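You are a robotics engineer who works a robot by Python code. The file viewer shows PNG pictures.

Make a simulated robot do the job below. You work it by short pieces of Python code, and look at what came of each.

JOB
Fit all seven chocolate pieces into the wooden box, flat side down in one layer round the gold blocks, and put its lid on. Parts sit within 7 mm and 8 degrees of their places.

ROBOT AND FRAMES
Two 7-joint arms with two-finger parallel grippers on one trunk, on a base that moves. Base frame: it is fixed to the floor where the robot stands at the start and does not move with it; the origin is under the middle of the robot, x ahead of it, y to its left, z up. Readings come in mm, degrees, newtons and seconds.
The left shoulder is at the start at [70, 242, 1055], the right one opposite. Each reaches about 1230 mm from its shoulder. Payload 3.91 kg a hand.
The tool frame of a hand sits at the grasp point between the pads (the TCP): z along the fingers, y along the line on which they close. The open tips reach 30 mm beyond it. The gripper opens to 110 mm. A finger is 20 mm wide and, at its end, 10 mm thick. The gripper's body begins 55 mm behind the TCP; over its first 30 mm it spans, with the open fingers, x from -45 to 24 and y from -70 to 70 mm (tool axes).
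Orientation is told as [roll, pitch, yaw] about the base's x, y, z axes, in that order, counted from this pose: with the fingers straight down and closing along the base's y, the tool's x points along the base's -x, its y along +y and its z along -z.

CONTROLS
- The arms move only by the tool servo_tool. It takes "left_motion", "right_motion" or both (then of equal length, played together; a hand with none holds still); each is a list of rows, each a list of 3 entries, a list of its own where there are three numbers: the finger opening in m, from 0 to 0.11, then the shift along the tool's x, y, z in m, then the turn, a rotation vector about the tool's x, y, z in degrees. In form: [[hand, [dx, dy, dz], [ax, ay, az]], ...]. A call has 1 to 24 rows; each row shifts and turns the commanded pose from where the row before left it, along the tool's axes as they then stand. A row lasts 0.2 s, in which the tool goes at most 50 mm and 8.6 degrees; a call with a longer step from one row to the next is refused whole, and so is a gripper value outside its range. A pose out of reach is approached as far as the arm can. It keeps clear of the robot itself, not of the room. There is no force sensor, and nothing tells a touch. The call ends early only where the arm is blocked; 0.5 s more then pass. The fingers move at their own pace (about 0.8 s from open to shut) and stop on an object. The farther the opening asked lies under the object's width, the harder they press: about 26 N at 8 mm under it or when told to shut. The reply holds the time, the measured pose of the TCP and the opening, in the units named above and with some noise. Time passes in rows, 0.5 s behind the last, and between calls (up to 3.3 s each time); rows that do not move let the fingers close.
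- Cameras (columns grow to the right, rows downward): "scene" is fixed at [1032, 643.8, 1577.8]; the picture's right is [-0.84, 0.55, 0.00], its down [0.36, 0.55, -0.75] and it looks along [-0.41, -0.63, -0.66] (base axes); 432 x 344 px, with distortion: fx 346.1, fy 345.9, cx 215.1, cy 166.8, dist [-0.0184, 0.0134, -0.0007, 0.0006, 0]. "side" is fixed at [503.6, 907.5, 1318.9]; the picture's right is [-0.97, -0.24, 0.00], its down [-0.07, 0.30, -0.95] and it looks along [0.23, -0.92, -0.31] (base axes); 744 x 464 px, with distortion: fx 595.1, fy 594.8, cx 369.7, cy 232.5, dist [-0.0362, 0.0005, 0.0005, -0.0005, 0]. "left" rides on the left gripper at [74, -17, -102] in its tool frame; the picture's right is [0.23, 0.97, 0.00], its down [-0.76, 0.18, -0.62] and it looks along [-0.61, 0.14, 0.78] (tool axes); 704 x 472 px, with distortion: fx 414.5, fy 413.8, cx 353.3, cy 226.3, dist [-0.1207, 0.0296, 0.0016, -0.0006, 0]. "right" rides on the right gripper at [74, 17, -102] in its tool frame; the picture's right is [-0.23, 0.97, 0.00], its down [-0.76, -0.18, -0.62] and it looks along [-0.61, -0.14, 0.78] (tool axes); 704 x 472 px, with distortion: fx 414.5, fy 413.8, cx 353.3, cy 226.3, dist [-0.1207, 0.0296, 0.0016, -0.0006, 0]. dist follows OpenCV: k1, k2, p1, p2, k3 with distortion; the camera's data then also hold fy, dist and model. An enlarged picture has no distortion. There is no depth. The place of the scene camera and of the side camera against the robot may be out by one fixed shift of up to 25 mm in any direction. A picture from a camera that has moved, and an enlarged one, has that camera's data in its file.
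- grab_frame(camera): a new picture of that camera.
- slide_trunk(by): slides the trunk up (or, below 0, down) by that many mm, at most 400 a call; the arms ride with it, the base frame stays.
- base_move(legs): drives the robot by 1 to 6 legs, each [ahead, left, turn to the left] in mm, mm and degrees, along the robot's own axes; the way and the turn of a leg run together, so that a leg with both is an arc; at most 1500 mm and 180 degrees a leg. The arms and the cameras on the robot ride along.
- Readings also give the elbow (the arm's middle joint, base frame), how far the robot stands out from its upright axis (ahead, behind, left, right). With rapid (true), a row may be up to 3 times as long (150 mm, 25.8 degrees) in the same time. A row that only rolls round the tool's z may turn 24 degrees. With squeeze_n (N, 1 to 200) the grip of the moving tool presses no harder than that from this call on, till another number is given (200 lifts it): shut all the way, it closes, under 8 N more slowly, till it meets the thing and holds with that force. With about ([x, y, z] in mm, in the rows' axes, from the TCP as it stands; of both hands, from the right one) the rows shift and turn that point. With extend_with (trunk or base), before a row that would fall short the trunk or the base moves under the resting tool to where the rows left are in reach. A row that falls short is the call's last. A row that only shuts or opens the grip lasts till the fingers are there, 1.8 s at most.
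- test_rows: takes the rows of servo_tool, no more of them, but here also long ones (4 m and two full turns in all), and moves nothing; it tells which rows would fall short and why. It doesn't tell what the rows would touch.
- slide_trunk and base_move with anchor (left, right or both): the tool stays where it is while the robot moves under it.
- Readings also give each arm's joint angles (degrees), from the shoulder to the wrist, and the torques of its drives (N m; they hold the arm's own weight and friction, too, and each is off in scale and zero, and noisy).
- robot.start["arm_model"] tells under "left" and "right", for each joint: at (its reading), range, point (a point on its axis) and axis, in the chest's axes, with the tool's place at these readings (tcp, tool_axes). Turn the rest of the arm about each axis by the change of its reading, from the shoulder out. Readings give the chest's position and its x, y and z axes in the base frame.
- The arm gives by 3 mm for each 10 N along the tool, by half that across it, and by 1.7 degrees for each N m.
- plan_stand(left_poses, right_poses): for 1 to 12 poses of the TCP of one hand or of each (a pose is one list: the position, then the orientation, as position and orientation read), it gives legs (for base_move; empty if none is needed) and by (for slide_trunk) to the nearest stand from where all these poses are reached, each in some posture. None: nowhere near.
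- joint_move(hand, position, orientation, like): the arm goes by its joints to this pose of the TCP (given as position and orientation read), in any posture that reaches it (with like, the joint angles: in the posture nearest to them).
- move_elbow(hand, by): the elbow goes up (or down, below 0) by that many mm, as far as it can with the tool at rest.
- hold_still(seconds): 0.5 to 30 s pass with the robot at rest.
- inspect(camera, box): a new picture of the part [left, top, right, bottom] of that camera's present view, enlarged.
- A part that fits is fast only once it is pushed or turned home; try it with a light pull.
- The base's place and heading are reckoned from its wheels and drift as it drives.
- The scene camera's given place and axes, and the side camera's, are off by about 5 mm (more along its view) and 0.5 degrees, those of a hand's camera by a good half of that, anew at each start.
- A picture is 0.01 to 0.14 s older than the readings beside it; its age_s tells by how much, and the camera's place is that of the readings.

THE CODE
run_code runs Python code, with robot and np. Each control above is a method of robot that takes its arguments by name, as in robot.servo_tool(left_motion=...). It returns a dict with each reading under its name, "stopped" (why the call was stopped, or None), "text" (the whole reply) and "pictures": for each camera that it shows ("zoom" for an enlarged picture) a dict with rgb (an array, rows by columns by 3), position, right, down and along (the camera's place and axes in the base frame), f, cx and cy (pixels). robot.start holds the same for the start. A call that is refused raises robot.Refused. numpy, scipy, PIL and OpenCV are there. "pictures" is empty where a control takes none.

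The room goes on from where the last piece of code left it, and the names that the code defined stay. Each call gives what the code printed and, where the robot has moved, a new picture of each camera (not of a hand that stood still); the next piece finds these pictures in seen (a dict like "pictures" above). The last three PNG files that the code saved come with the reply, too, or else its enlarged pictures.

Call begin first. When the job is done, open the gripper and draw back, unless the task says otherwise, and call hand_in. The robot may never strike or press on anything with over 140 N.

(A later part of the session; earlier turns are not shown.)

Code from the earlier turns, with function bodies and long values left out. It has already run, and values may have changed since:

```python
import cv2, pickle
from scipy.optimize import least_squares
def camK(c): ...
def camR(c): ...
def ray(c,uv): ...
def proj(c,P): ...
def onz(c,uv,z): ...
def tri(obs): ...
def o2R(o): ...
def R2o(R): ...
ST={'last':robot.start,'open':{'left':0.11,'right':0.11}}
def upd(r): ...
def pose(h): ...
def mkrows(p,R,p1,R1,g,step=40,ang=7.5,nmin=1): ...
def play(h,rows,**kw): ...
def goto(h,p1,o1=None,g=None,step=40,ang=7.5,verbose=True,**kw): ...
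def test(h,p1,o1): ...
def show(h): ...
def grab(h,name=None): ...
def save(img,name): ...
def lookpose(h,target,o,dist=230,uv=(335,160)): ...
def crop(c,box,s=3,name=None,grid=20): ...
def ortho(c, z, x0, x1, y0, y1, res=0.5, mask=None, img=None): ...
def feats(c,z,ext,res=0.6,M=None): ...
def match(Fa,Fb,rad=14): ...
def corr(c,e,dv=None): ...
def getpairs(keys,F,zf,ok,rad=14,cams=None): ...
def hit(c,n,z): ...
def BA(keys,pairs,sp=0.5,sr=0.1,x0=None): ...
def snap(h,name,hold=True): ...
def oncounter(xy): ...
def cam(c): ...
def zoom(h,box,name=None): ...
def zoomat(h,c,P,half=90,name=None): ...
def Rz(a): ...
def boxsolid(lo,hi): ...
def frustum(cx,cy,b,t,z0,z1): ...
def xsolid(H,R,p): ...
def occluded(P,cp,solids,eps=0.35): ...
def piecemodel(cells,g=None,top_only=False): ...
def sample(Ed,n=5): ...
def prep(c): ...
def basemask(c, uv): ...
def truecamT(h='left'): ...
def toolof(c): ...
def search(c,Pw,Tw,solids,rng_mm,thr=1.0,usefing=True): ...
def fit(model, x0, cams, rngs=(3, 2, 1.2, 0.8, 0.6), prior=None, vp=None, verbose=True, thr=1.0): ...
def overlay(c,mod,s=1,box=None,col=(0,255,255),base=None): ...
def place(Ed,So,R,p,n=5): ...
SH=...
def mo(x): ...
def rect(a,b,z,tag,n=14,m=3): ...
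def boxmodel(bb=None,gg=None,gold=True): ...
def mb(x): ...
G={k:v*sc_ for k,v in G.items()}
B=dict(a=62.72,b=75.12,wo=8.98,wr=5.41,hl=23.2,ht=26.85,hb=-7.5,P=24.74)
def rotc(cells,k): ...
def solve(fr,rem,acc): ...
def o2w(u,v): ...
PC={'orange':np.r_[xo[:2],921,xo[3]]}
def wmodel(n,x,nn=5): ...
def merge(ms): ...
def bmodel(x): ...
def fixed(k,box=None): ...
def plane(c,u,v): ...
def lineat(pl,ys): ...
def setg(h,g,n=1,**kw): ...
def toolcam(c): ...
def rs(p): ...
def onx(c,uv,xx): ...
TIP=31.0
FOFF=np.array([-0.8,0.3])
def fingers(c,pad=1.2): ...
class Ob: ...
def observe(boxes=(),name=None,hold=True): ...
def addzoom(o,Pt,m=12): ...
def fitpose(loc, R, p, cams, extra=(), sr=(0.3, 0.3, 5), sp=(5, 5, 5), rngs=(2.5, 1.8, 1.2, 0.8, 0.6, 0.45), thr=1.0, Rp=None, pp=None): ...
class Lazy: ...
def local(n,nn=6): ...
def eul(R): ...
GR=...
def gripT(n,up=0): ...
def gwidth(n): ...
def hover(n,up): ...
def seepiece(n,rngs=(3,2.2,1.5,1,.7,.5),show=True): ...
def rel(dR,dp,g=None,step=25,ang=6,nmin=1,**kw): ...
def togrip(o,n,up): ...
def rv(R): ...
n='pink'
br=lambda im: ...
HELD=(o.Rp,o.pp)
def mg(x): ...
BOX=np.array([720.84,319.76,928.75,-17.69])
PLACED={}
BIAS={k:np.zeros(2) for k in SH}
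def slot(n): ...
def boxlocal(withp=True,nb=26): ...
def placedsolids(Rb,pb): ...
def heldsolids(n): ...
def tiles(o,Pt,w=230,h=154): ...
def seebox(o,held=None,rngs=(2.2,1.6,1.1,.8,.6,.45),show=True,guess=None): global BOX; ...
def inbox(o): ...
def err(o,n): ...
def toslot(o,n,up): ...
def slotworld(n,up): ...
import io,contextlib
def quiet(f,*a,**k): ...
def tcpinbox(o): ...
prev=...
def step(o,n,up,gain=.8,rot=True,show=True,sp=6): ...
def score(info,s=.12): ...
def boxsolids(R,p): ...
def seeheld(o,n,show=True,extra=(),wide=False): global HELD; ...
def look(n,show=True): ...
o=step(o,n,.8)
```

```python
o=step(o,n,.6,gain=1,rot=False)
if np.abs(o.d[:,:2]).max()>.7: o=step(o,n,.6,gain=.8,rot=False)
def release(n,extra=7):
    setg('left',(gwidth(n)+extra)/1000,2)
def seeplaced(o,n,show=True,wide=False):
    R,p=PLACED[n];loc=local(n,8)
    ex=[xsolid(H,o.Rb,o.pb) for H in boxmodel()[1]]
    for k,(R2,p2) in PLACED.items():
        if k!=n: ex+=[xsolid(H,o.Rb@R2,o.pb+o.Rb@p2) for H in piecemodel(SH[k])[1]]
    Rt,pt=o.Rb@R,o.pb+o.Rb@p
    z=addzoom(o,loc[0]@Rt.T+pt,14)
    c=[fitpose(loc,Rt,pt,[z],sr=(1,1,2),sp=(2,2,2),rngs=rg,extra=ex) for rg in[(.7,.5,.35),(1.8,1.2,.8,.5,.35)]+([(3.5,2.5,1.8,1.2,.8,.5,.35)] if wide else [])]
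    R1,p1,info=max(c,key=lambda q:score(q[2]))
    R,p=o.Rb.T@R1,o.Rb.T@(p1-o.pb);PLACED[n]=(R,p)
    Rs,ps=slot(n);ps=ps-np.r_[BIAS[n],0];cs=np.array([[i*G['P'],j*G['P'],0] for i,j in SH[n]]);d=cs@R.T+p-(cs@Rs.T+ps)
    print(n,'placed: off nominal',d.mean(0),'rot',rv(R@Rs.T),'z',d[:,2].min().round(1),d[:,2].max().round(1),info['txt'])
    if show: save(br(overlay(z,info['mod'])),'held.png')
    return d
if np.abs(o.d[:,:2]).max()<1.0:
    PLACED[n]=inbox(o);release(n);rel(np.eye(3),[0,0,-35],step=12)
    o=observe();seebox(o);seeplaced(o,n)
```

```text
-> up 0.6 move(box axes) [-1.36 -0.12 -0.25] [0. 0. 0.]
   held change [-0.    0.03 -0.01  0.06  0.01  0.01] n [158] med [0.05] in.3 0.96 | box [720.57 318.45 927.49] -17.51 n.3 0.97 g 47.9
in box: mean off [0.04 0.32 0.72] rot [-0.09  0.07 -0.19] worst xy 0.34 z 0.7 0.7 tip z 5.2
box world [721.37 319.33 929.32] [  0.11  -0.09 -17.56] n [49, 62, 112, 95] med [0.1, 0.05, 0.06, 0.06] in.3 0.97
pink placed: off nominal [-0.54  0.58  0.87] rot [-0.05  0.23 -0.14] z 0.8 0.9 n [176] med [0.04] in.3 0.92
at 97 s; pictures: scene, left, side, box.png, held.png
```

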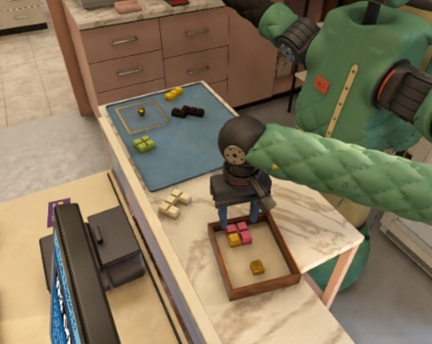

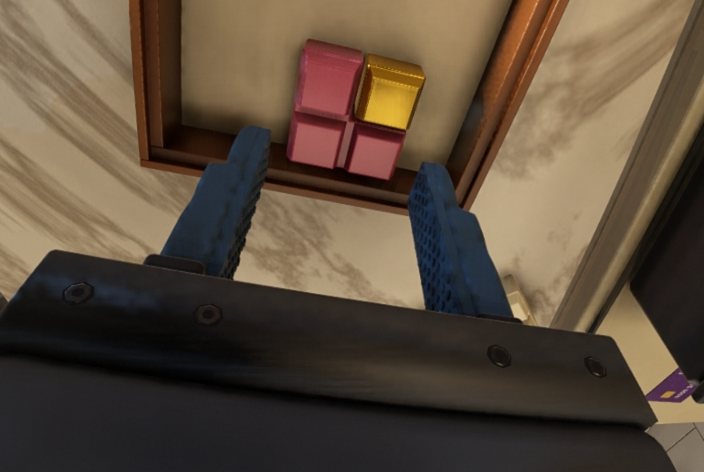

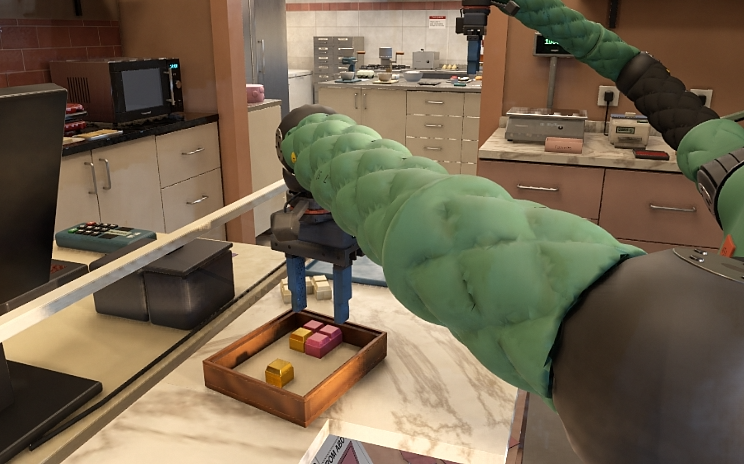

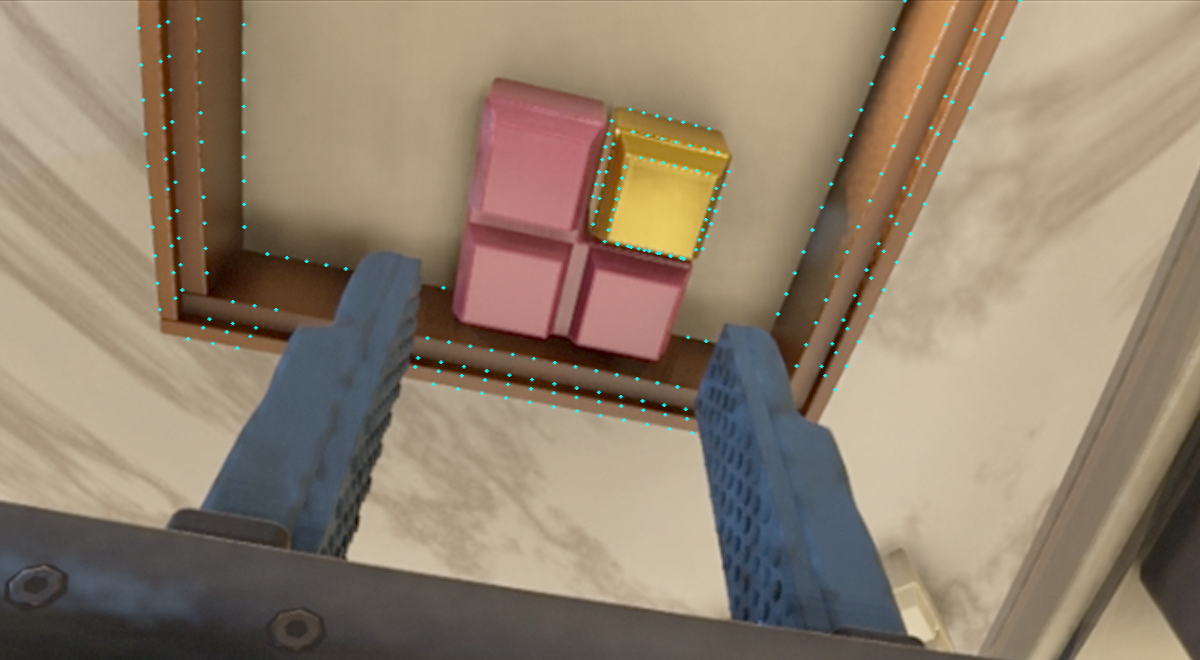

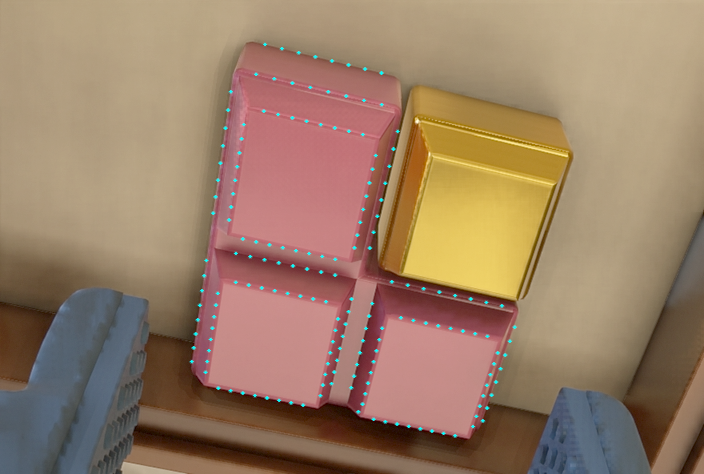

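```python
OB=[o]
rel(np.eye(3),[0,0,-40])
for yaw in(-18,50):
    p=lookpose('left',BOX[:3]+Rz(BOX[3])@[5,-10,10],[0,0,yaw],235,uv=(345,135));goto('left',p,[0,0,yaw])
    o=observe();seebox(o);seeplaced(o,'pink');OB.append(o)
def inboxcam(c,o):
    c2=dict(c);c2['position']=o.Rb.T@(c['position']-o.pb);c2['right'],c2['down'],c2['along']=camR(c)@o.Rb;return c2
grp=[];cams=[]
for i,q in enumerate(OB):
    for c in q.t+q.z: cams.append(inboxcam(c,q));grp.append(i)
def mj(x):
    bb=dict(B);bb.update(zip(['a','b','wo','wr','hl','ht'],x[:6]))
    g=dict(G);g.update(w=x[9],t=x[10],h1=x[11],h2=x[12])
    Ed,So=boxmodel(bb,g);Ed=[(e[0],e[1],e[2],26) if len(e)>3 else e for e in Ed]
    Rs,ps=slot('pink')
    return merge([place(Ed,So,np.eye(3),np.zeros(3),7),place(*piecemodel(SH['pink']),Rz(x[8])@Rs,ps+[x[6],x[7],0],7)])
xj=np.r_[[B[k] for k in['a','b','wo','wr','hl','ht']],-.3,.1,-.1,G['w'],G['t'],G['h1'],G['h2'],np.zeros(6*len(OB))];nj=13
def cj(x): return [corr(c,np.zeros(6),x[nj+6*i:nj+6*i+6]) for c,i in zip(cams,grp)]
for rg in(.9,.7,.5,.4,.35):
    Pw,Tw,tag,So=mj(xj);M=[search(c,Pw,Tw,So,rg) for c in cj(xj)]
    def res(x,raw=False):
        Pw=mj(x)[0];r=np.concatenate([((proj(c,Pw[I])-q)*nv).sum(1)/sc for c,(I,q,nv,g,sc) in zip(cj(x),M) if len(I)])
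        if raw: return r
        r=r/.12;d=x[nj:].reshape(-1,6)
        return np.r_[np.sign(r)*np.sqrt(np.log1p(r*r))*.5,(d[:,:3]/2).ravel(),(d[:,3:]/.3).ravel()]
    xj=xj+least_squares(lambda d:res(xj+d),np.zeros(len(xj)),max_nfev=10).x
    r=res(xj,True);print(xj[:nj],np.median(np.abs(r)),len(r))
print(xj[nj:].reshape(-1,6))
tg=np.concatenate([tag[m[0]] for m in M if len(m[0])])
print({t:(int((tg==t).sum()),round(float(np.median(np.abs(r[tg==t]))),2)) for t in set(tg)})
cc=cj(xj);k=[i for i,g in enumerate(grp) if g==1][:4]
ims=[cv2.resize(br(overlay(cc[i],mj(xj))),(704,472)) for i in k]
save(np.vstack([np.hstack(ims[:2]),np.hstack(ims[2:4])]),'m.png')
```

```text
left t 100.9 p [694.6, 314.3, 1047.3] o [0.2, 0.2, -17.7] g 55.0 q [118.3, 58.3, -104.2, 111.2, 106.9, -94.1, 34.0] elb [351.6, 683.3, 1194.5]
box world [721.83 319.4  928.75] [  0.11   0.07 -17.55] n [78, 119, 82, 106] med [0.08, 0.07, 0.13, 0.07] in.3 0.93
pink placed: off nominal [-0.43  0.29  0.17] rot [ 0.49 -0.72 -0.49] z -0.0 0.3 n [125] med [0.07] in.3 0.91
left t 103.9 p [707.6, 289.1, 1047.6] o [0.1, 0.1, 50.0] g 55.0 q [121.8, 54.7, -109.5, 110.0, 109.0, -90.3, 102.3] elb [364.8, 663.3, 1223.8]
box world [720.75 320.72 928.94] [  0.12  -0.07 -17.54] n [148, 86, 108, 163] med [0.09, 0.06, 0.13, 0.09] in.3 0.87
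pink placed: off nominal [-0.55  0.02  0.88] rot [-0.53  0.28 -0.18] z 0.8 1.0 n [208] med [0.04] in.3 1.00
[62.75 75.16  8.81  5.15 22.97 26.56 -0.23  0.28 -0.15 11.6   8.96 15.05 21.03] 0.08403434655877463 2512
[62.73 75.14  8.81  5.14 22.93 26.53 -0.22  0.34 -0.14 11.6   8.94 14.95 20.98] 0.07440206725353726 2525
[62.69 75.1   8.81  5.15 22.91 26.51 -0.21  0.36 -0.12 11.6   8.94 14.85 20.94] 0.07080657830227968 2539
[62.68 75.08  8.8   5.15 22.91 26.5  -0.23  0.38 -0.09 11.61  8.96 14.74 20.95] 0.07061668005720556 2542
[62.65 75.06  8.8   5.16 22.91 26.5  -0.27  0.38 -0.09 11.62  8.97 14.63 20.95] 0.06714736865373523 2525
[[-0.09  0.31 -0.78 -0.14 -0.05 -0.03]
 [ 0.65  0.19 -0.42 -0.02  0.1  -0.02]
 [-0.59 -0.01 -0.86  0.07 -0.18  0.07]]
{np.str_('rimout'): (191, 0.05), np.str_('rimin'): (216, 0.06), np.str_('floor'): (173, 0.05), np.str_('sh'): (284, 0.08), np.str_('ledgeout'): (160, 0.09), np.str_('gtop'): (235, 0.07), np.str_('gsh'): (213, 0.08), np.str_('ledge'): (247, 0.07), np.str_('groove'): (146, 0.04), np.str_('gbot'): (92, 0.13), np.str_('bot'): (84, 0.05), np.str_('top'): (484, 0.07)}
at 104 s; pictures: scene, left, side, box.png, held.png, m.png
```

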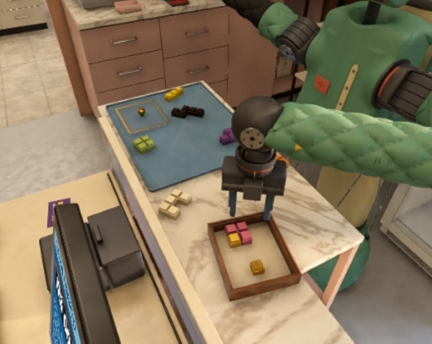

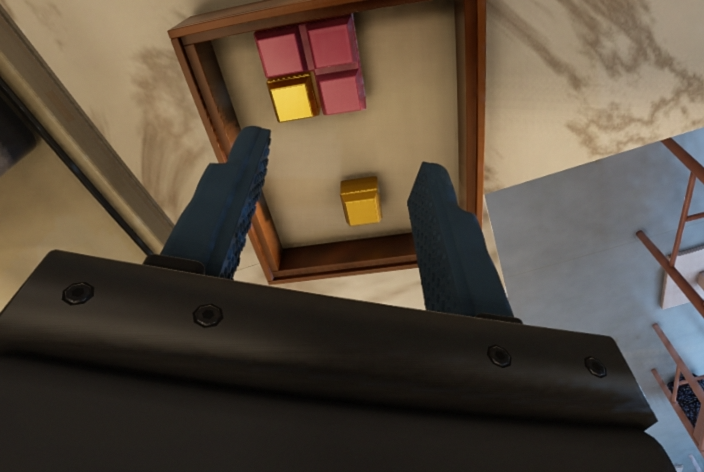

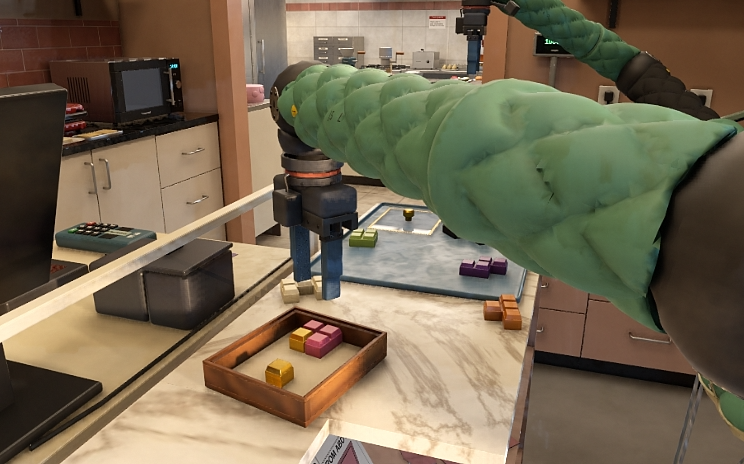

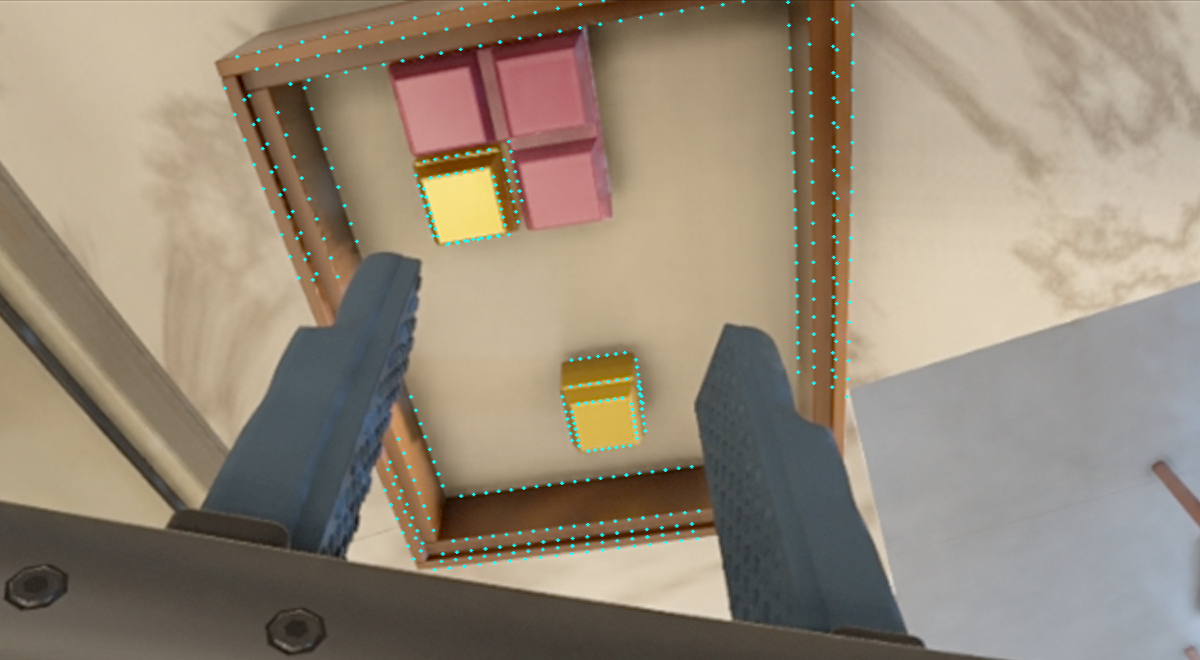

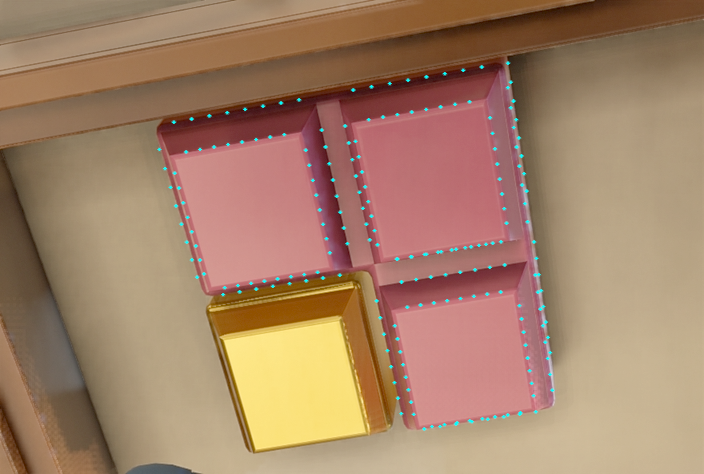

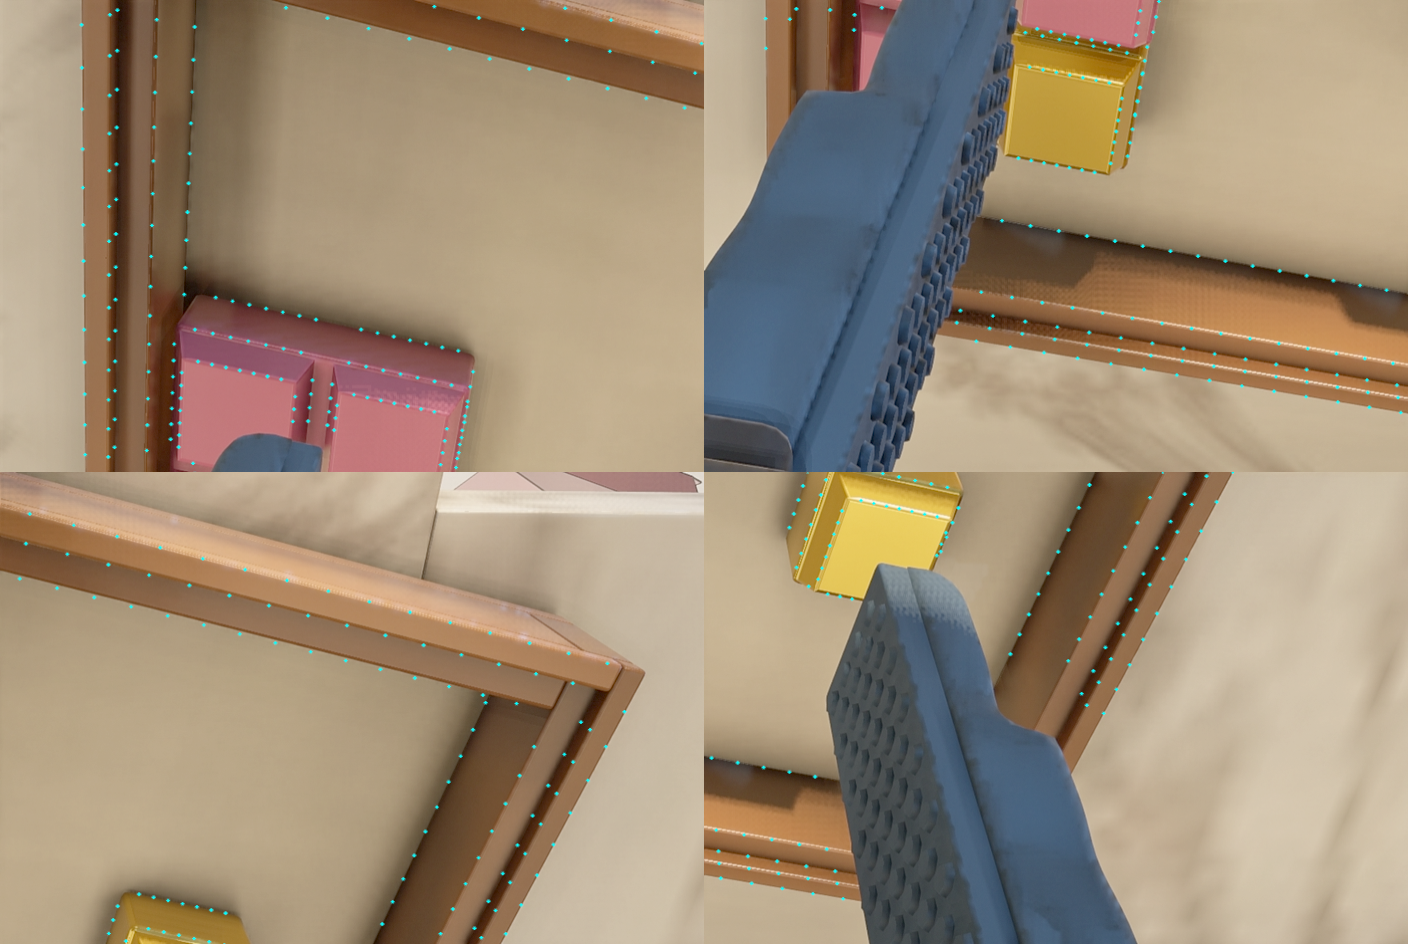

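```python
B.update(a=62.65,b=75.06,wo=8.8,wr=5.16,hl=22.9,ht=26.5);GG=dict(G);GG.update(w=11.62,t=8.97,h1=14.65,h2=20.95);G.update(w=11.63,h2=21.0,h1=15.1)
def boxlocal(nb=26):
    Ed,So=boxmodel(B,GG);Ed=[(e[0],e[1],e[2],nb) if len(e)>3 else e for e in Ed]
    return place(Ed,So,np.eye(3),np.zeros(3),7)
BOX=np.array([721.2,319.3,928.7,-17.55])
Rs,ps=slot('pink');PLACED['pink']=(Rz(-.1)@Rs,ps+[-.27,.38,0])
def gotoyaw(p,yaw,g=None,z=1075):
    # travel at height, turning the chosen way round
    p0,R=pose('left');y0=R2o(R)[2];y0=y0+360*np.round((ST.get('yaw',y0)-y0)/360)
    if g is not None: ST['open']['left']=g
    rows=[];pts=[];pa=np.r_[p0[:2],max(z,p0[2])];pb=np.r_[p[:2],max(z,p[2])]
    k=int(np.ceil(abs(yaw-y0)/90)) or 1
    if pa[2]>p0[2]+1: pts.append((pa,R))
    for i in range(1,k+1): pts.append((pa+(pb-pa)*i/k,o2R([0,0,y0+(yaw-y0)*i/k])))
    if pb[2]>p[2]+1: pts.append((np.array(p,float),pts[-1][1]))
    cp,cR=p0,R
    for q,Rq in pts:
        rows+=mkrows(cp,cR,q,Rq,ST['open']['left'],32,7);cp,cR=q,Rq
    r=play('left',rows);ST['yaw']=yaw;show('left');return r
def seepiece(n,show=True,wide=False):
    o=observe();x=PC[n];loc=local(n,8)
    R=o.R.T@Rz(x[3]);p=o.R.T@(x[:3]-o.p)
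    z=addzoom(o,loc[0]@R.T+p,18)
    c=[fitpose(loc,R,p,[z],sr=(.25,.25,4),sp=(4,4,2),rngs=rg) for rg in[(3,2.2,1.5,1,.7,.5,.35),(1.6,1.1,.7,.5,.35)]+([(5,4,3,2,1.4,1,.7,.5,.35)] if wide else [])]
    R1,p1,info=max(c,key=lambda q:score(q[2]))
    Rw=o.R@R1;pw=o.p+o.R@p1;print(n,'world',pw,eul(Rw),info['txt'])
    PC[n]=np.r_[pw,eul(Rw)[2]];o.Rp,o.pp=R1,p1
    if show: save(br(overlay(z,info['mod'])),'fit.png')
    return o
n='dark';p,R=hover(n,55)
gotoyaw(p,PC[n][3]+GR[n][1],g=(gwidth(n)+14)/1000)
o=seepiece(n,wide=True);dR,dp=togrip(o,n,22);print(dp,rv(dR))
```

```text
left t 109.6 p [601.7, -239.8, 1017.3] o [0.0, -0.1, -53.1] g 37.1 q [109.9, 6.5, -93.2, 100.5, 108.7, -85.3, 39.8] elb [580.8, 267.9, 1239.0]
dark world [ 566.61 -233.94  924.6 ] [  0.03   0.1  -52.83] n [220] med [0.09] in.3 0.99
[ 1.32  0.39 35.04] [ 0.02  0.22 -0.24]
at 110 s; pictures: scene, left, side, fit.png
```

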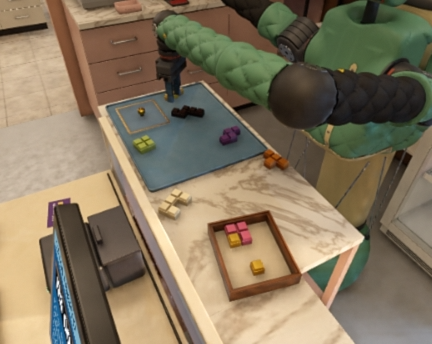

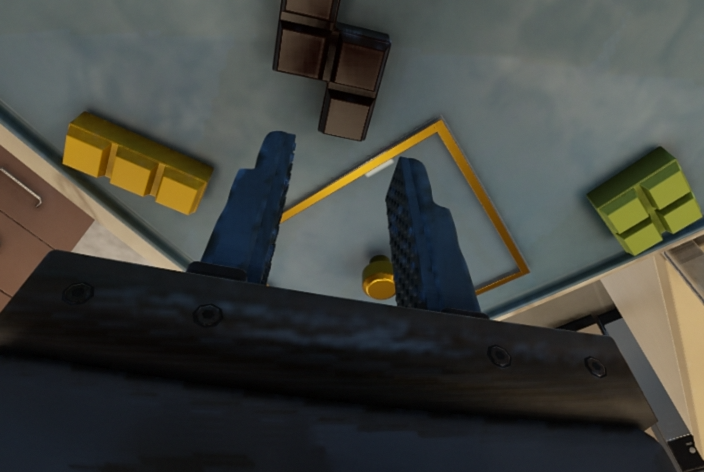

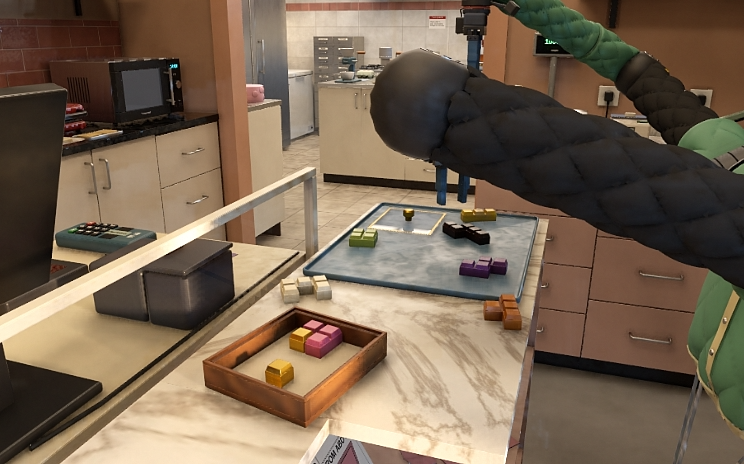

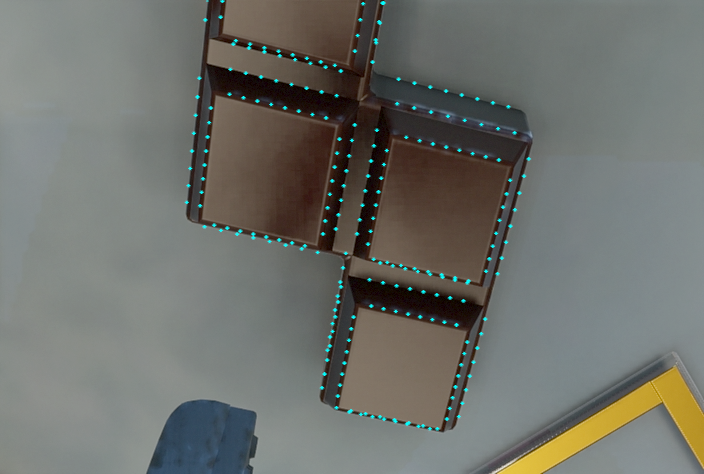

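```python
cw=cam(o.raw)
L=onz(cw,[(440,114),(283,213),(530,273)],928.5);print(L)
Rt,pt=gripT(n);x_=PC[n]
for g in(37,31):
    cs=np.array([[FOFF[0]+a,FOFF[1]+g/2+10,TIP] for a in(-10,10)])@Rt.T+pt;cs=cs@Rz(x_[3]).T+x_[:3]
    d=L[1]-L[0];d/=np.linalg.norm(d);print(g,cs,np.cross(d,cs-L[0])[:,2])
```

```text
[[ 633.94 -205.67  928.5 ]
 [ 627.19 -309.05  928.5 ]
 [ 768.08 -219.07  928.5 ]]
37 [[ 630.02 -229.46  928.6 ]
 [ 617.94 -213.53  928.6 ]] [ -2.37 -15.46]
31 [[ 627.63 -231.28  928.6 ]
 [ 615.55 -215.34  928.6 ]] [ -4.63 -17.73]
at 110 s; pictures: none, as the robot has not moved
```

```python
GR['dark']=((1,1),0,1,5.5)
setg('left',.031,1)
dR,dp=togrip(o,n,20);rel(dR,dp)
o=seepiece(n);dR,dp=togrip(o,n,20);print('left over',dp,rv(dR))
dR,dp=togrip(o,n,8);rel(dR,dp,step=8)
o=seepiece(n);dR,dp=togrip(o,n,8);print('left over',dp,rv(dR))
dR,dp=togrip(o,n,0);rel(dR,dp,step=8)
o=seepiece(n);dR,dp=togrip(o,n,0);print('left over',dp,rv(dR))
def grip(o,n,f=15,lift=70):
    global HELD
    HELD=(o.Rp,o.pp)
    setg('left',0,1,squeeze_n=f);setg('left',0,3);print('opening',ST['last']['left_opening'],'expected',round(gwidth(n),1))
    rel(np.eye(3),[0,0,-10],step=4)
    o=observe();seeheld(o,n);print('opening',ST['last']['left_opening'])
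    return o
if np.abs(dp).max()<1.5: o=grip(o,n,22)
```

```text
dark world [ 567.14 -233.73  924.21] [ -0.09  -0.04 -52.95] n [230] med [0.07] in.3 0.96
left over [0.51 0.29 0.45] [ 0.23 -0.13  0.33]
dark world [ 567.33 -234.62  923.98] [ -0.03  -0.16 -52.83] n [224] med [0.09] in.3 0.98
left over [-1.89 -0.43 -0.19] [-0.34 -0.12 -0.32]
dark world [ 567.59 -233.8   924.98] [  0.01  -0.   -53.  ] n [231] med [0.08] in.3 0.96
left over [ 0.31 -0.68 -0.75] [0.27 0.21 0.3 ]
opening 23.2 expected 23.3
held: off nominal [ 0.49  0.46 -0.74] [ 0.19 -0.59  0.28] change [-0.41  0.27  0.12  0.08  0.38  0.02] n [198] med [0.1] in.3 0.93
opening 23.2
at 118 s; pictures: scene, left, side, fit.png, held.png
```

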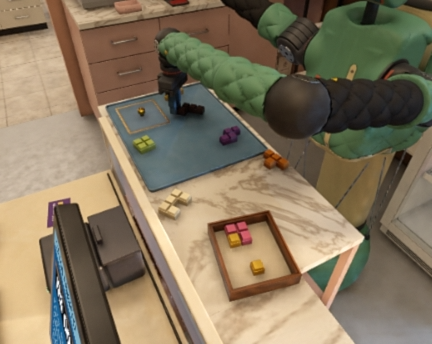

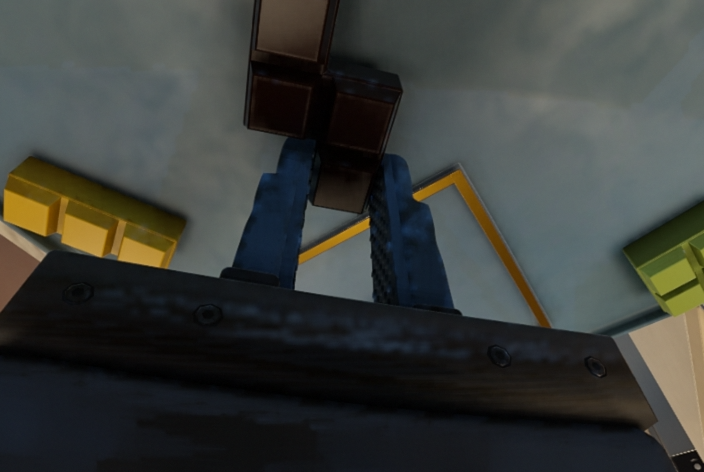

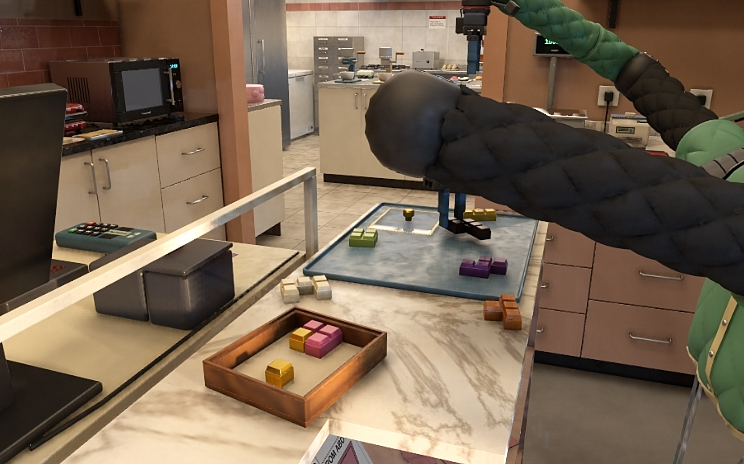

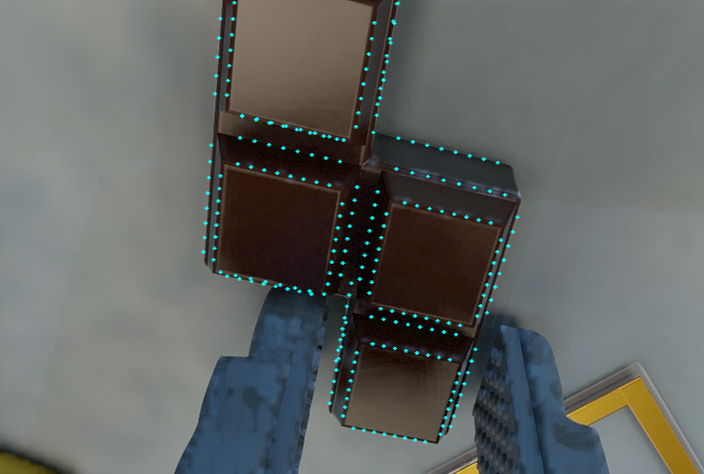

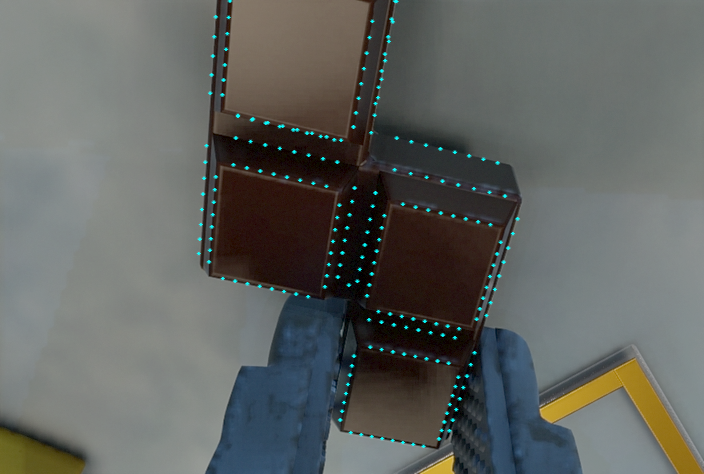

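```python
BIAS['dark']=np.array([0,0.])
p,R=slotworld(n,48);print(p,R2o(R))
gotoyaw(p,R2o(R)[2])
o=look(n)
```

```text
[ 748.27  323.39 1012.46] [ 0.19 -0.59 72.73]
left t 124.5 p [745.2, 324.3, 1010.9] o [0.3, 0.2, 72.4] g 23.2 q [121.7, 54.7, -114.6, 105.5, 107.5, -87.0, 119.0] elb [366.9, 663.1, 1219.3]
   held change [ 0.15  0.16 -0.16  0.53 -0.31  0.37] n [206] med [0.07] in.3 0.93 | box [721.84 320.65 928.58] -17.64 n.3 0.94 g 23.2
in box: mean off [-3.24 -0.9  46.49] rot [-0.45  0.56  0.15] worst xy 3.33 z 46.3 46.7 tip z 50.9
at 125 s; pictures: scene, left, side, box.png, held.png
```

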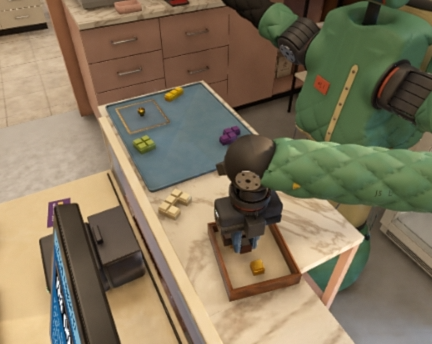

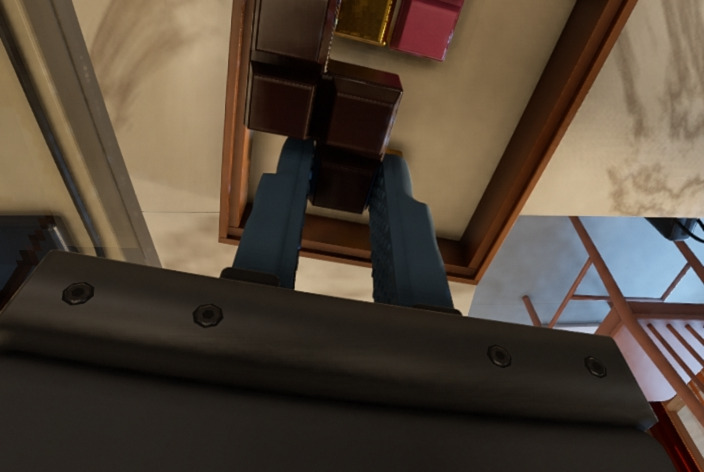

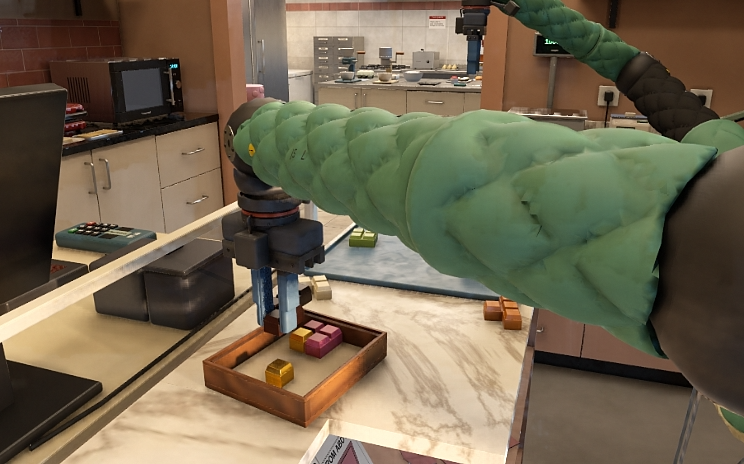

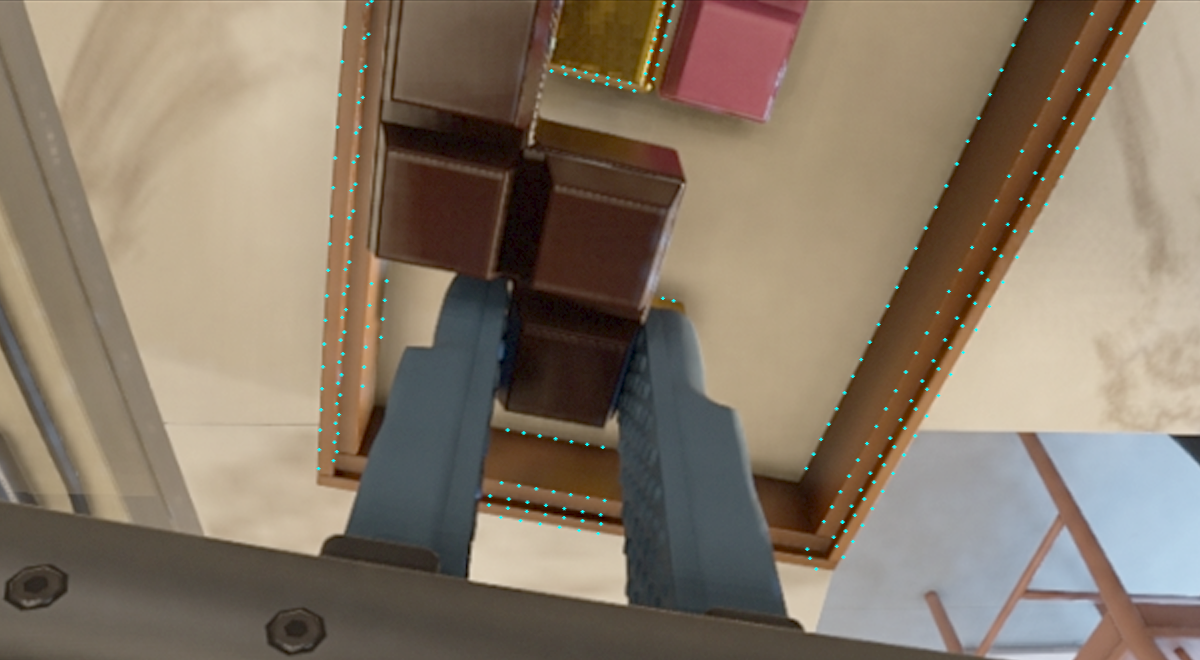

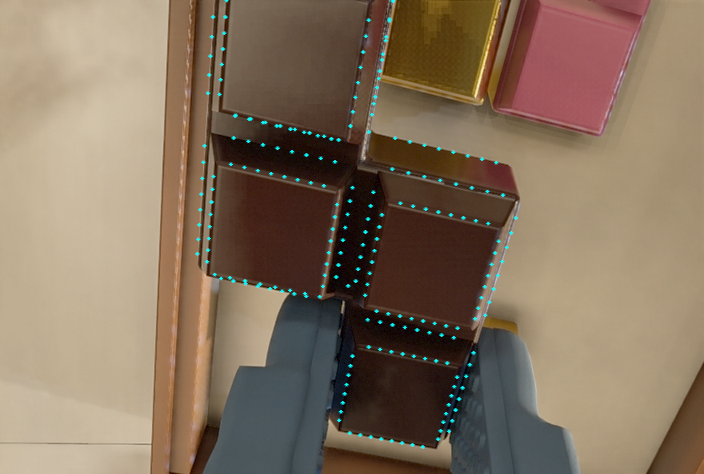

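```python
def descend(o,n,ups,tol=.9,tries=3):
    for up in ups:
        k=0
        while np.abs(o.d[:,:2]).max()>tol and o.d[:,2].min()<27:
            if k>=tries: print('NOT CENTRED');return o
            o=step(o,n,o.d[:,2].mean(),gain=.9);k+=1
        o=step(o,n,up)
        if ST['last'].get('stopped') or np.abs(o.hinfo['x']).max()>1.3 or o.d[:,2].mean()-up>2.2: print('CHECK');return o
    return o
o=descend(o,n,[33,28.5,25,21.5,17])
```

```text
-> up 33 move(box axes) [  2.59   0.72 -13.49] [ 0.56 -0.45  0.15]
   held change [-0.1   0.38 -0.2   1.09  0.44  0.08] n [192] med [0.1] in.3 0.97 | box [721.68 321.02 929.3 ] -17.64 n.3 0.94 g 23.2
in box: mean off [ 0.05 -0.56 33.34] rot [-0.46  0.9   0.2 ] worst xy 0.61 z 33.1 33.5 tip z 37.8
-> up 28.5 move(box axes) [-0.04  0.45 -4.84] [ 0.9  -0.45  0.2 ]
   held change [ 0.04  0.03 -0.12  0.14  0.02  0.01] n [194] med [0.09] in.3 0.97 | box [722.64 320.62 929.07] -17.52 n.3 0.91 g 23.2
in box: mean off [ 0.42  0.06 28.12] rot [0.25 0.13 0.17] worst xy 0.54 z 27.9 28.3 tip z 32.9
-> up 25 move(box axes) [-0.34 -0.05 -3.12] [0.14 0.25 0.16]
   held change [-0.02  0.01  0.    0.06  0.04 -0.01] n [189] med [0.08] in.3 0.97 | box [721.63 320.63 928.07] -17.49 n.3 0.95 g 23.2
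in box: mean off [-0.09 -0.17 25.24] rot [-0.29 -0.05  0.1 ] worst xy 0.2 z 25.0 25.4 tip z 29.6
-> up 21.5 move(box axes) [ 0.07  0.14 -3.74] [-0.05 -0.29  0.11]
   held change [-0.01 -0.02  0.05 -0.07 -0.07  0.02] n [190] med [0.08] in.3 0.98 | box [722.23 321.51 929.44] -17.51 n.3 0.93 g 23.2
in box: mean off [-0.13  0.69 21.  ] rot [ 0.13  0.08 -0.13] worst xy 0.73 z 20.9 21.1 tip z 25.6
-> up 17 move(box axes) [ 0.1  -0.55 -4.  ] [0. 0. 0.]
   held change [-0.02  0.01 -0.04  0.03  0.06 -0.01] n [190] med [0.09] in.3 0.98 | box [721.86 321.64 927.59] -17.52 n.3 0.97 g 23.2
in box: mean off [ 0.11  0.35 17.78] rot [ 0.07 -0.01 -0.17] worst xy 0.4 z 17.7 17.8 tip z 22.4
at 131 s; pictures: scene, left, side, box.png, held.png
```

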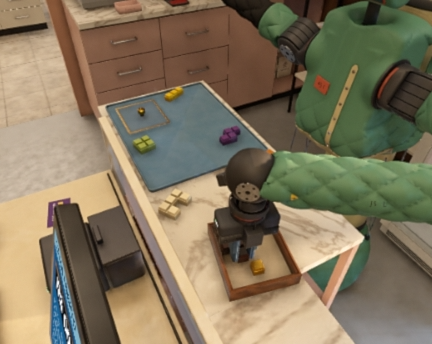

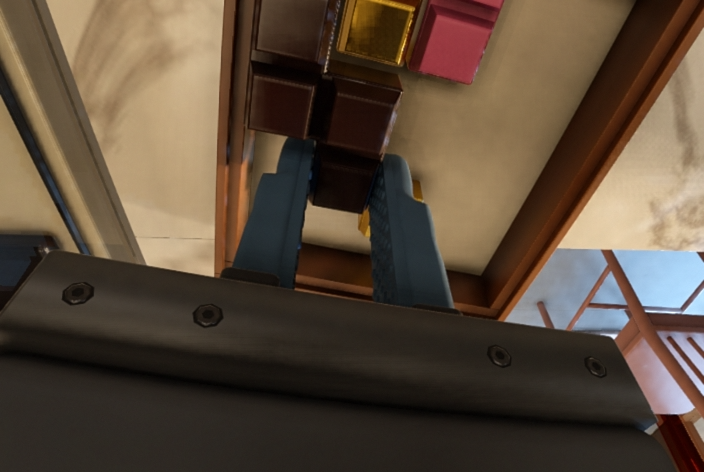

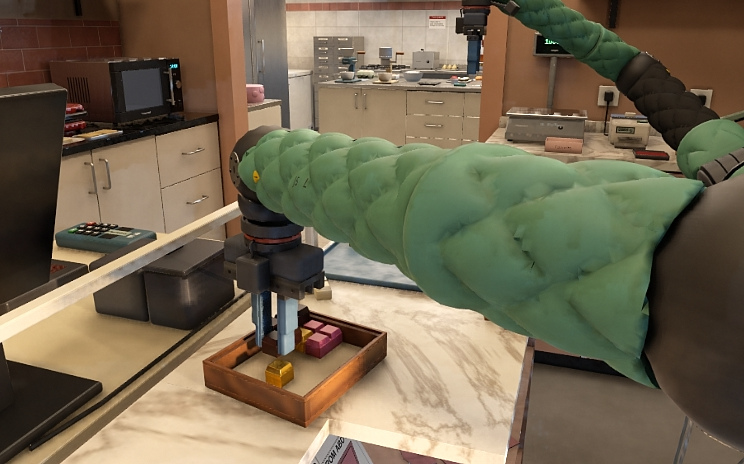

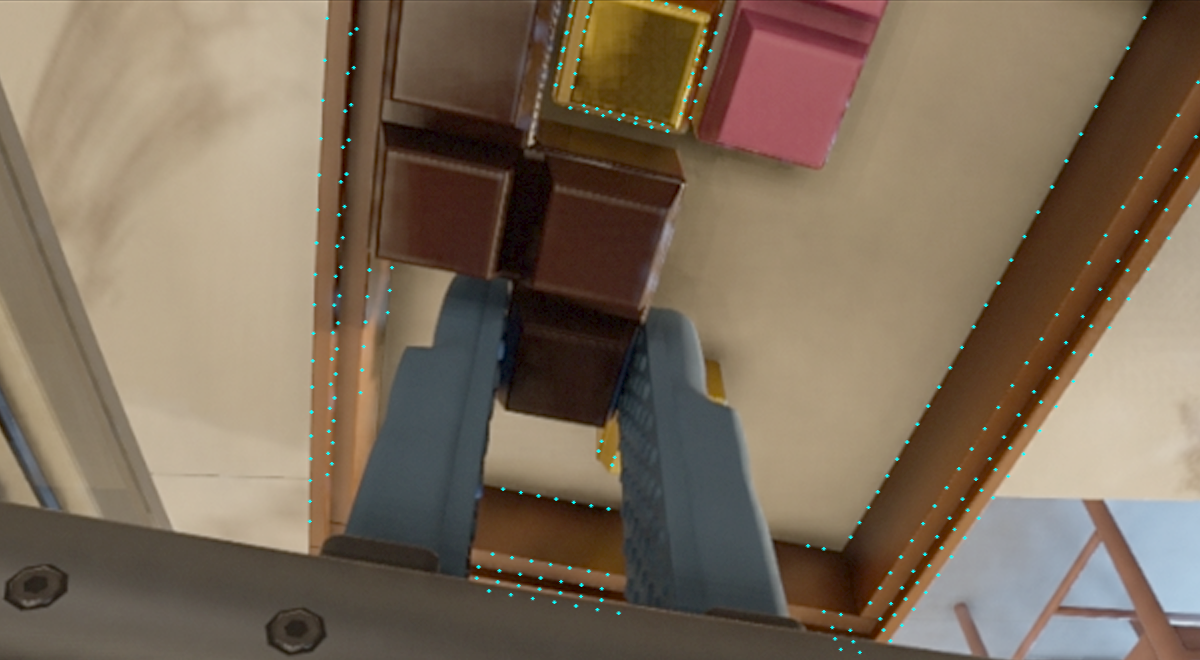

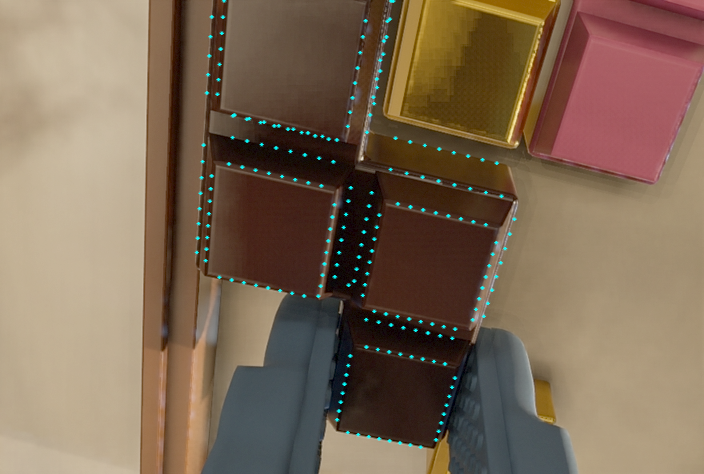

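```python
o=descend(o,n,[13,7])
BIAS['dark']=np.array([0,-.5])
o=look(n);o=descend(o,n,[1.0],tol=1.3)
```

```text
-> up 13 move(box axes) [-0.08 -0.28 -4.78] [0. 0. 0.]
   held change [ 0.03 -0.01 -0.03 -0.01 -0.06  0.  ] n [191] med [0.09] in.3 0.98 | box [721.39 321.29 928.91] -17.6 n.3 0.92 g 23.2
in box: mean off [-0.06  0.09 12.81] rot [ 0.1   0.08 -0.13] worst xy 0.15 z 12.7 12.9 tip z 17.4
-> up 7 move(box axes) [ 0.05 -0.07 -5.81] [0. 0. 0.]
   held change [ 0.02 -0.1   0.16 -0.32 -0.01 -0.02] n [192] med [0.08] in.3 0.95 | box [721.68 320.72 928.07] -17.62 n.3 0.96 g 23.2
in box: mean off [-0.03  0.88  6.85] rot [ 0.13 -0.26 -0.11] worst xy 0.91 z 6.8 6.9 tip z 11.4
   held change [ 0.04  0.01 -0.03 -0.05 -0.04  0.05] n [188] med [0.1] in.3 0.93 | box [721.67 320.76 928.08] -17.63 n.3 0.96 g 23.2
in box: mean off [-0.01  1.39  6.84] rot [ 0.18 -0.32 -0.05] worst xy 1.41 z 6.8 6.9 tip z 11.4
-> up 6.844189518707556 move(box axes) [ 0.01 -1.25 -0.  ] [-0.32  0.18 -0.05]
   held change [-0.11 -0.    0.07  0.01  0.19 -0.05] n [193] med [0.09] in.3 0.94 | box [722.08 319.74 928.8 ] -17.61 n.3 0.96 g 23.2
in box: mean off [-0.52 -0.49  7.1 ] rot [-0.43 -0.11 -0.07] worst xy 0.57 z 6.8 7.4 tip z 11.4
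-> up 1.0 move(box axes) [ 0.42  0.39 -6.1 ] [-0.11 -0.43 -0.06]
   held change [ 0.27 -0.07 -0.16 -0.4  -0.63  0.1 ] n [192] med [0.07] in.3 0.93 | box [721.95 320.64 928.49] -17.6 n.3 0.97 g 23.2
in box: mean off [1.3  0.08 1.24] rot [ 0.86 -0.35 -0.01] worst xy 1.3 z 0.7 1.7 tip z 6.3
at 136 s; pictures: scene, left, side, box.png, held.png
```

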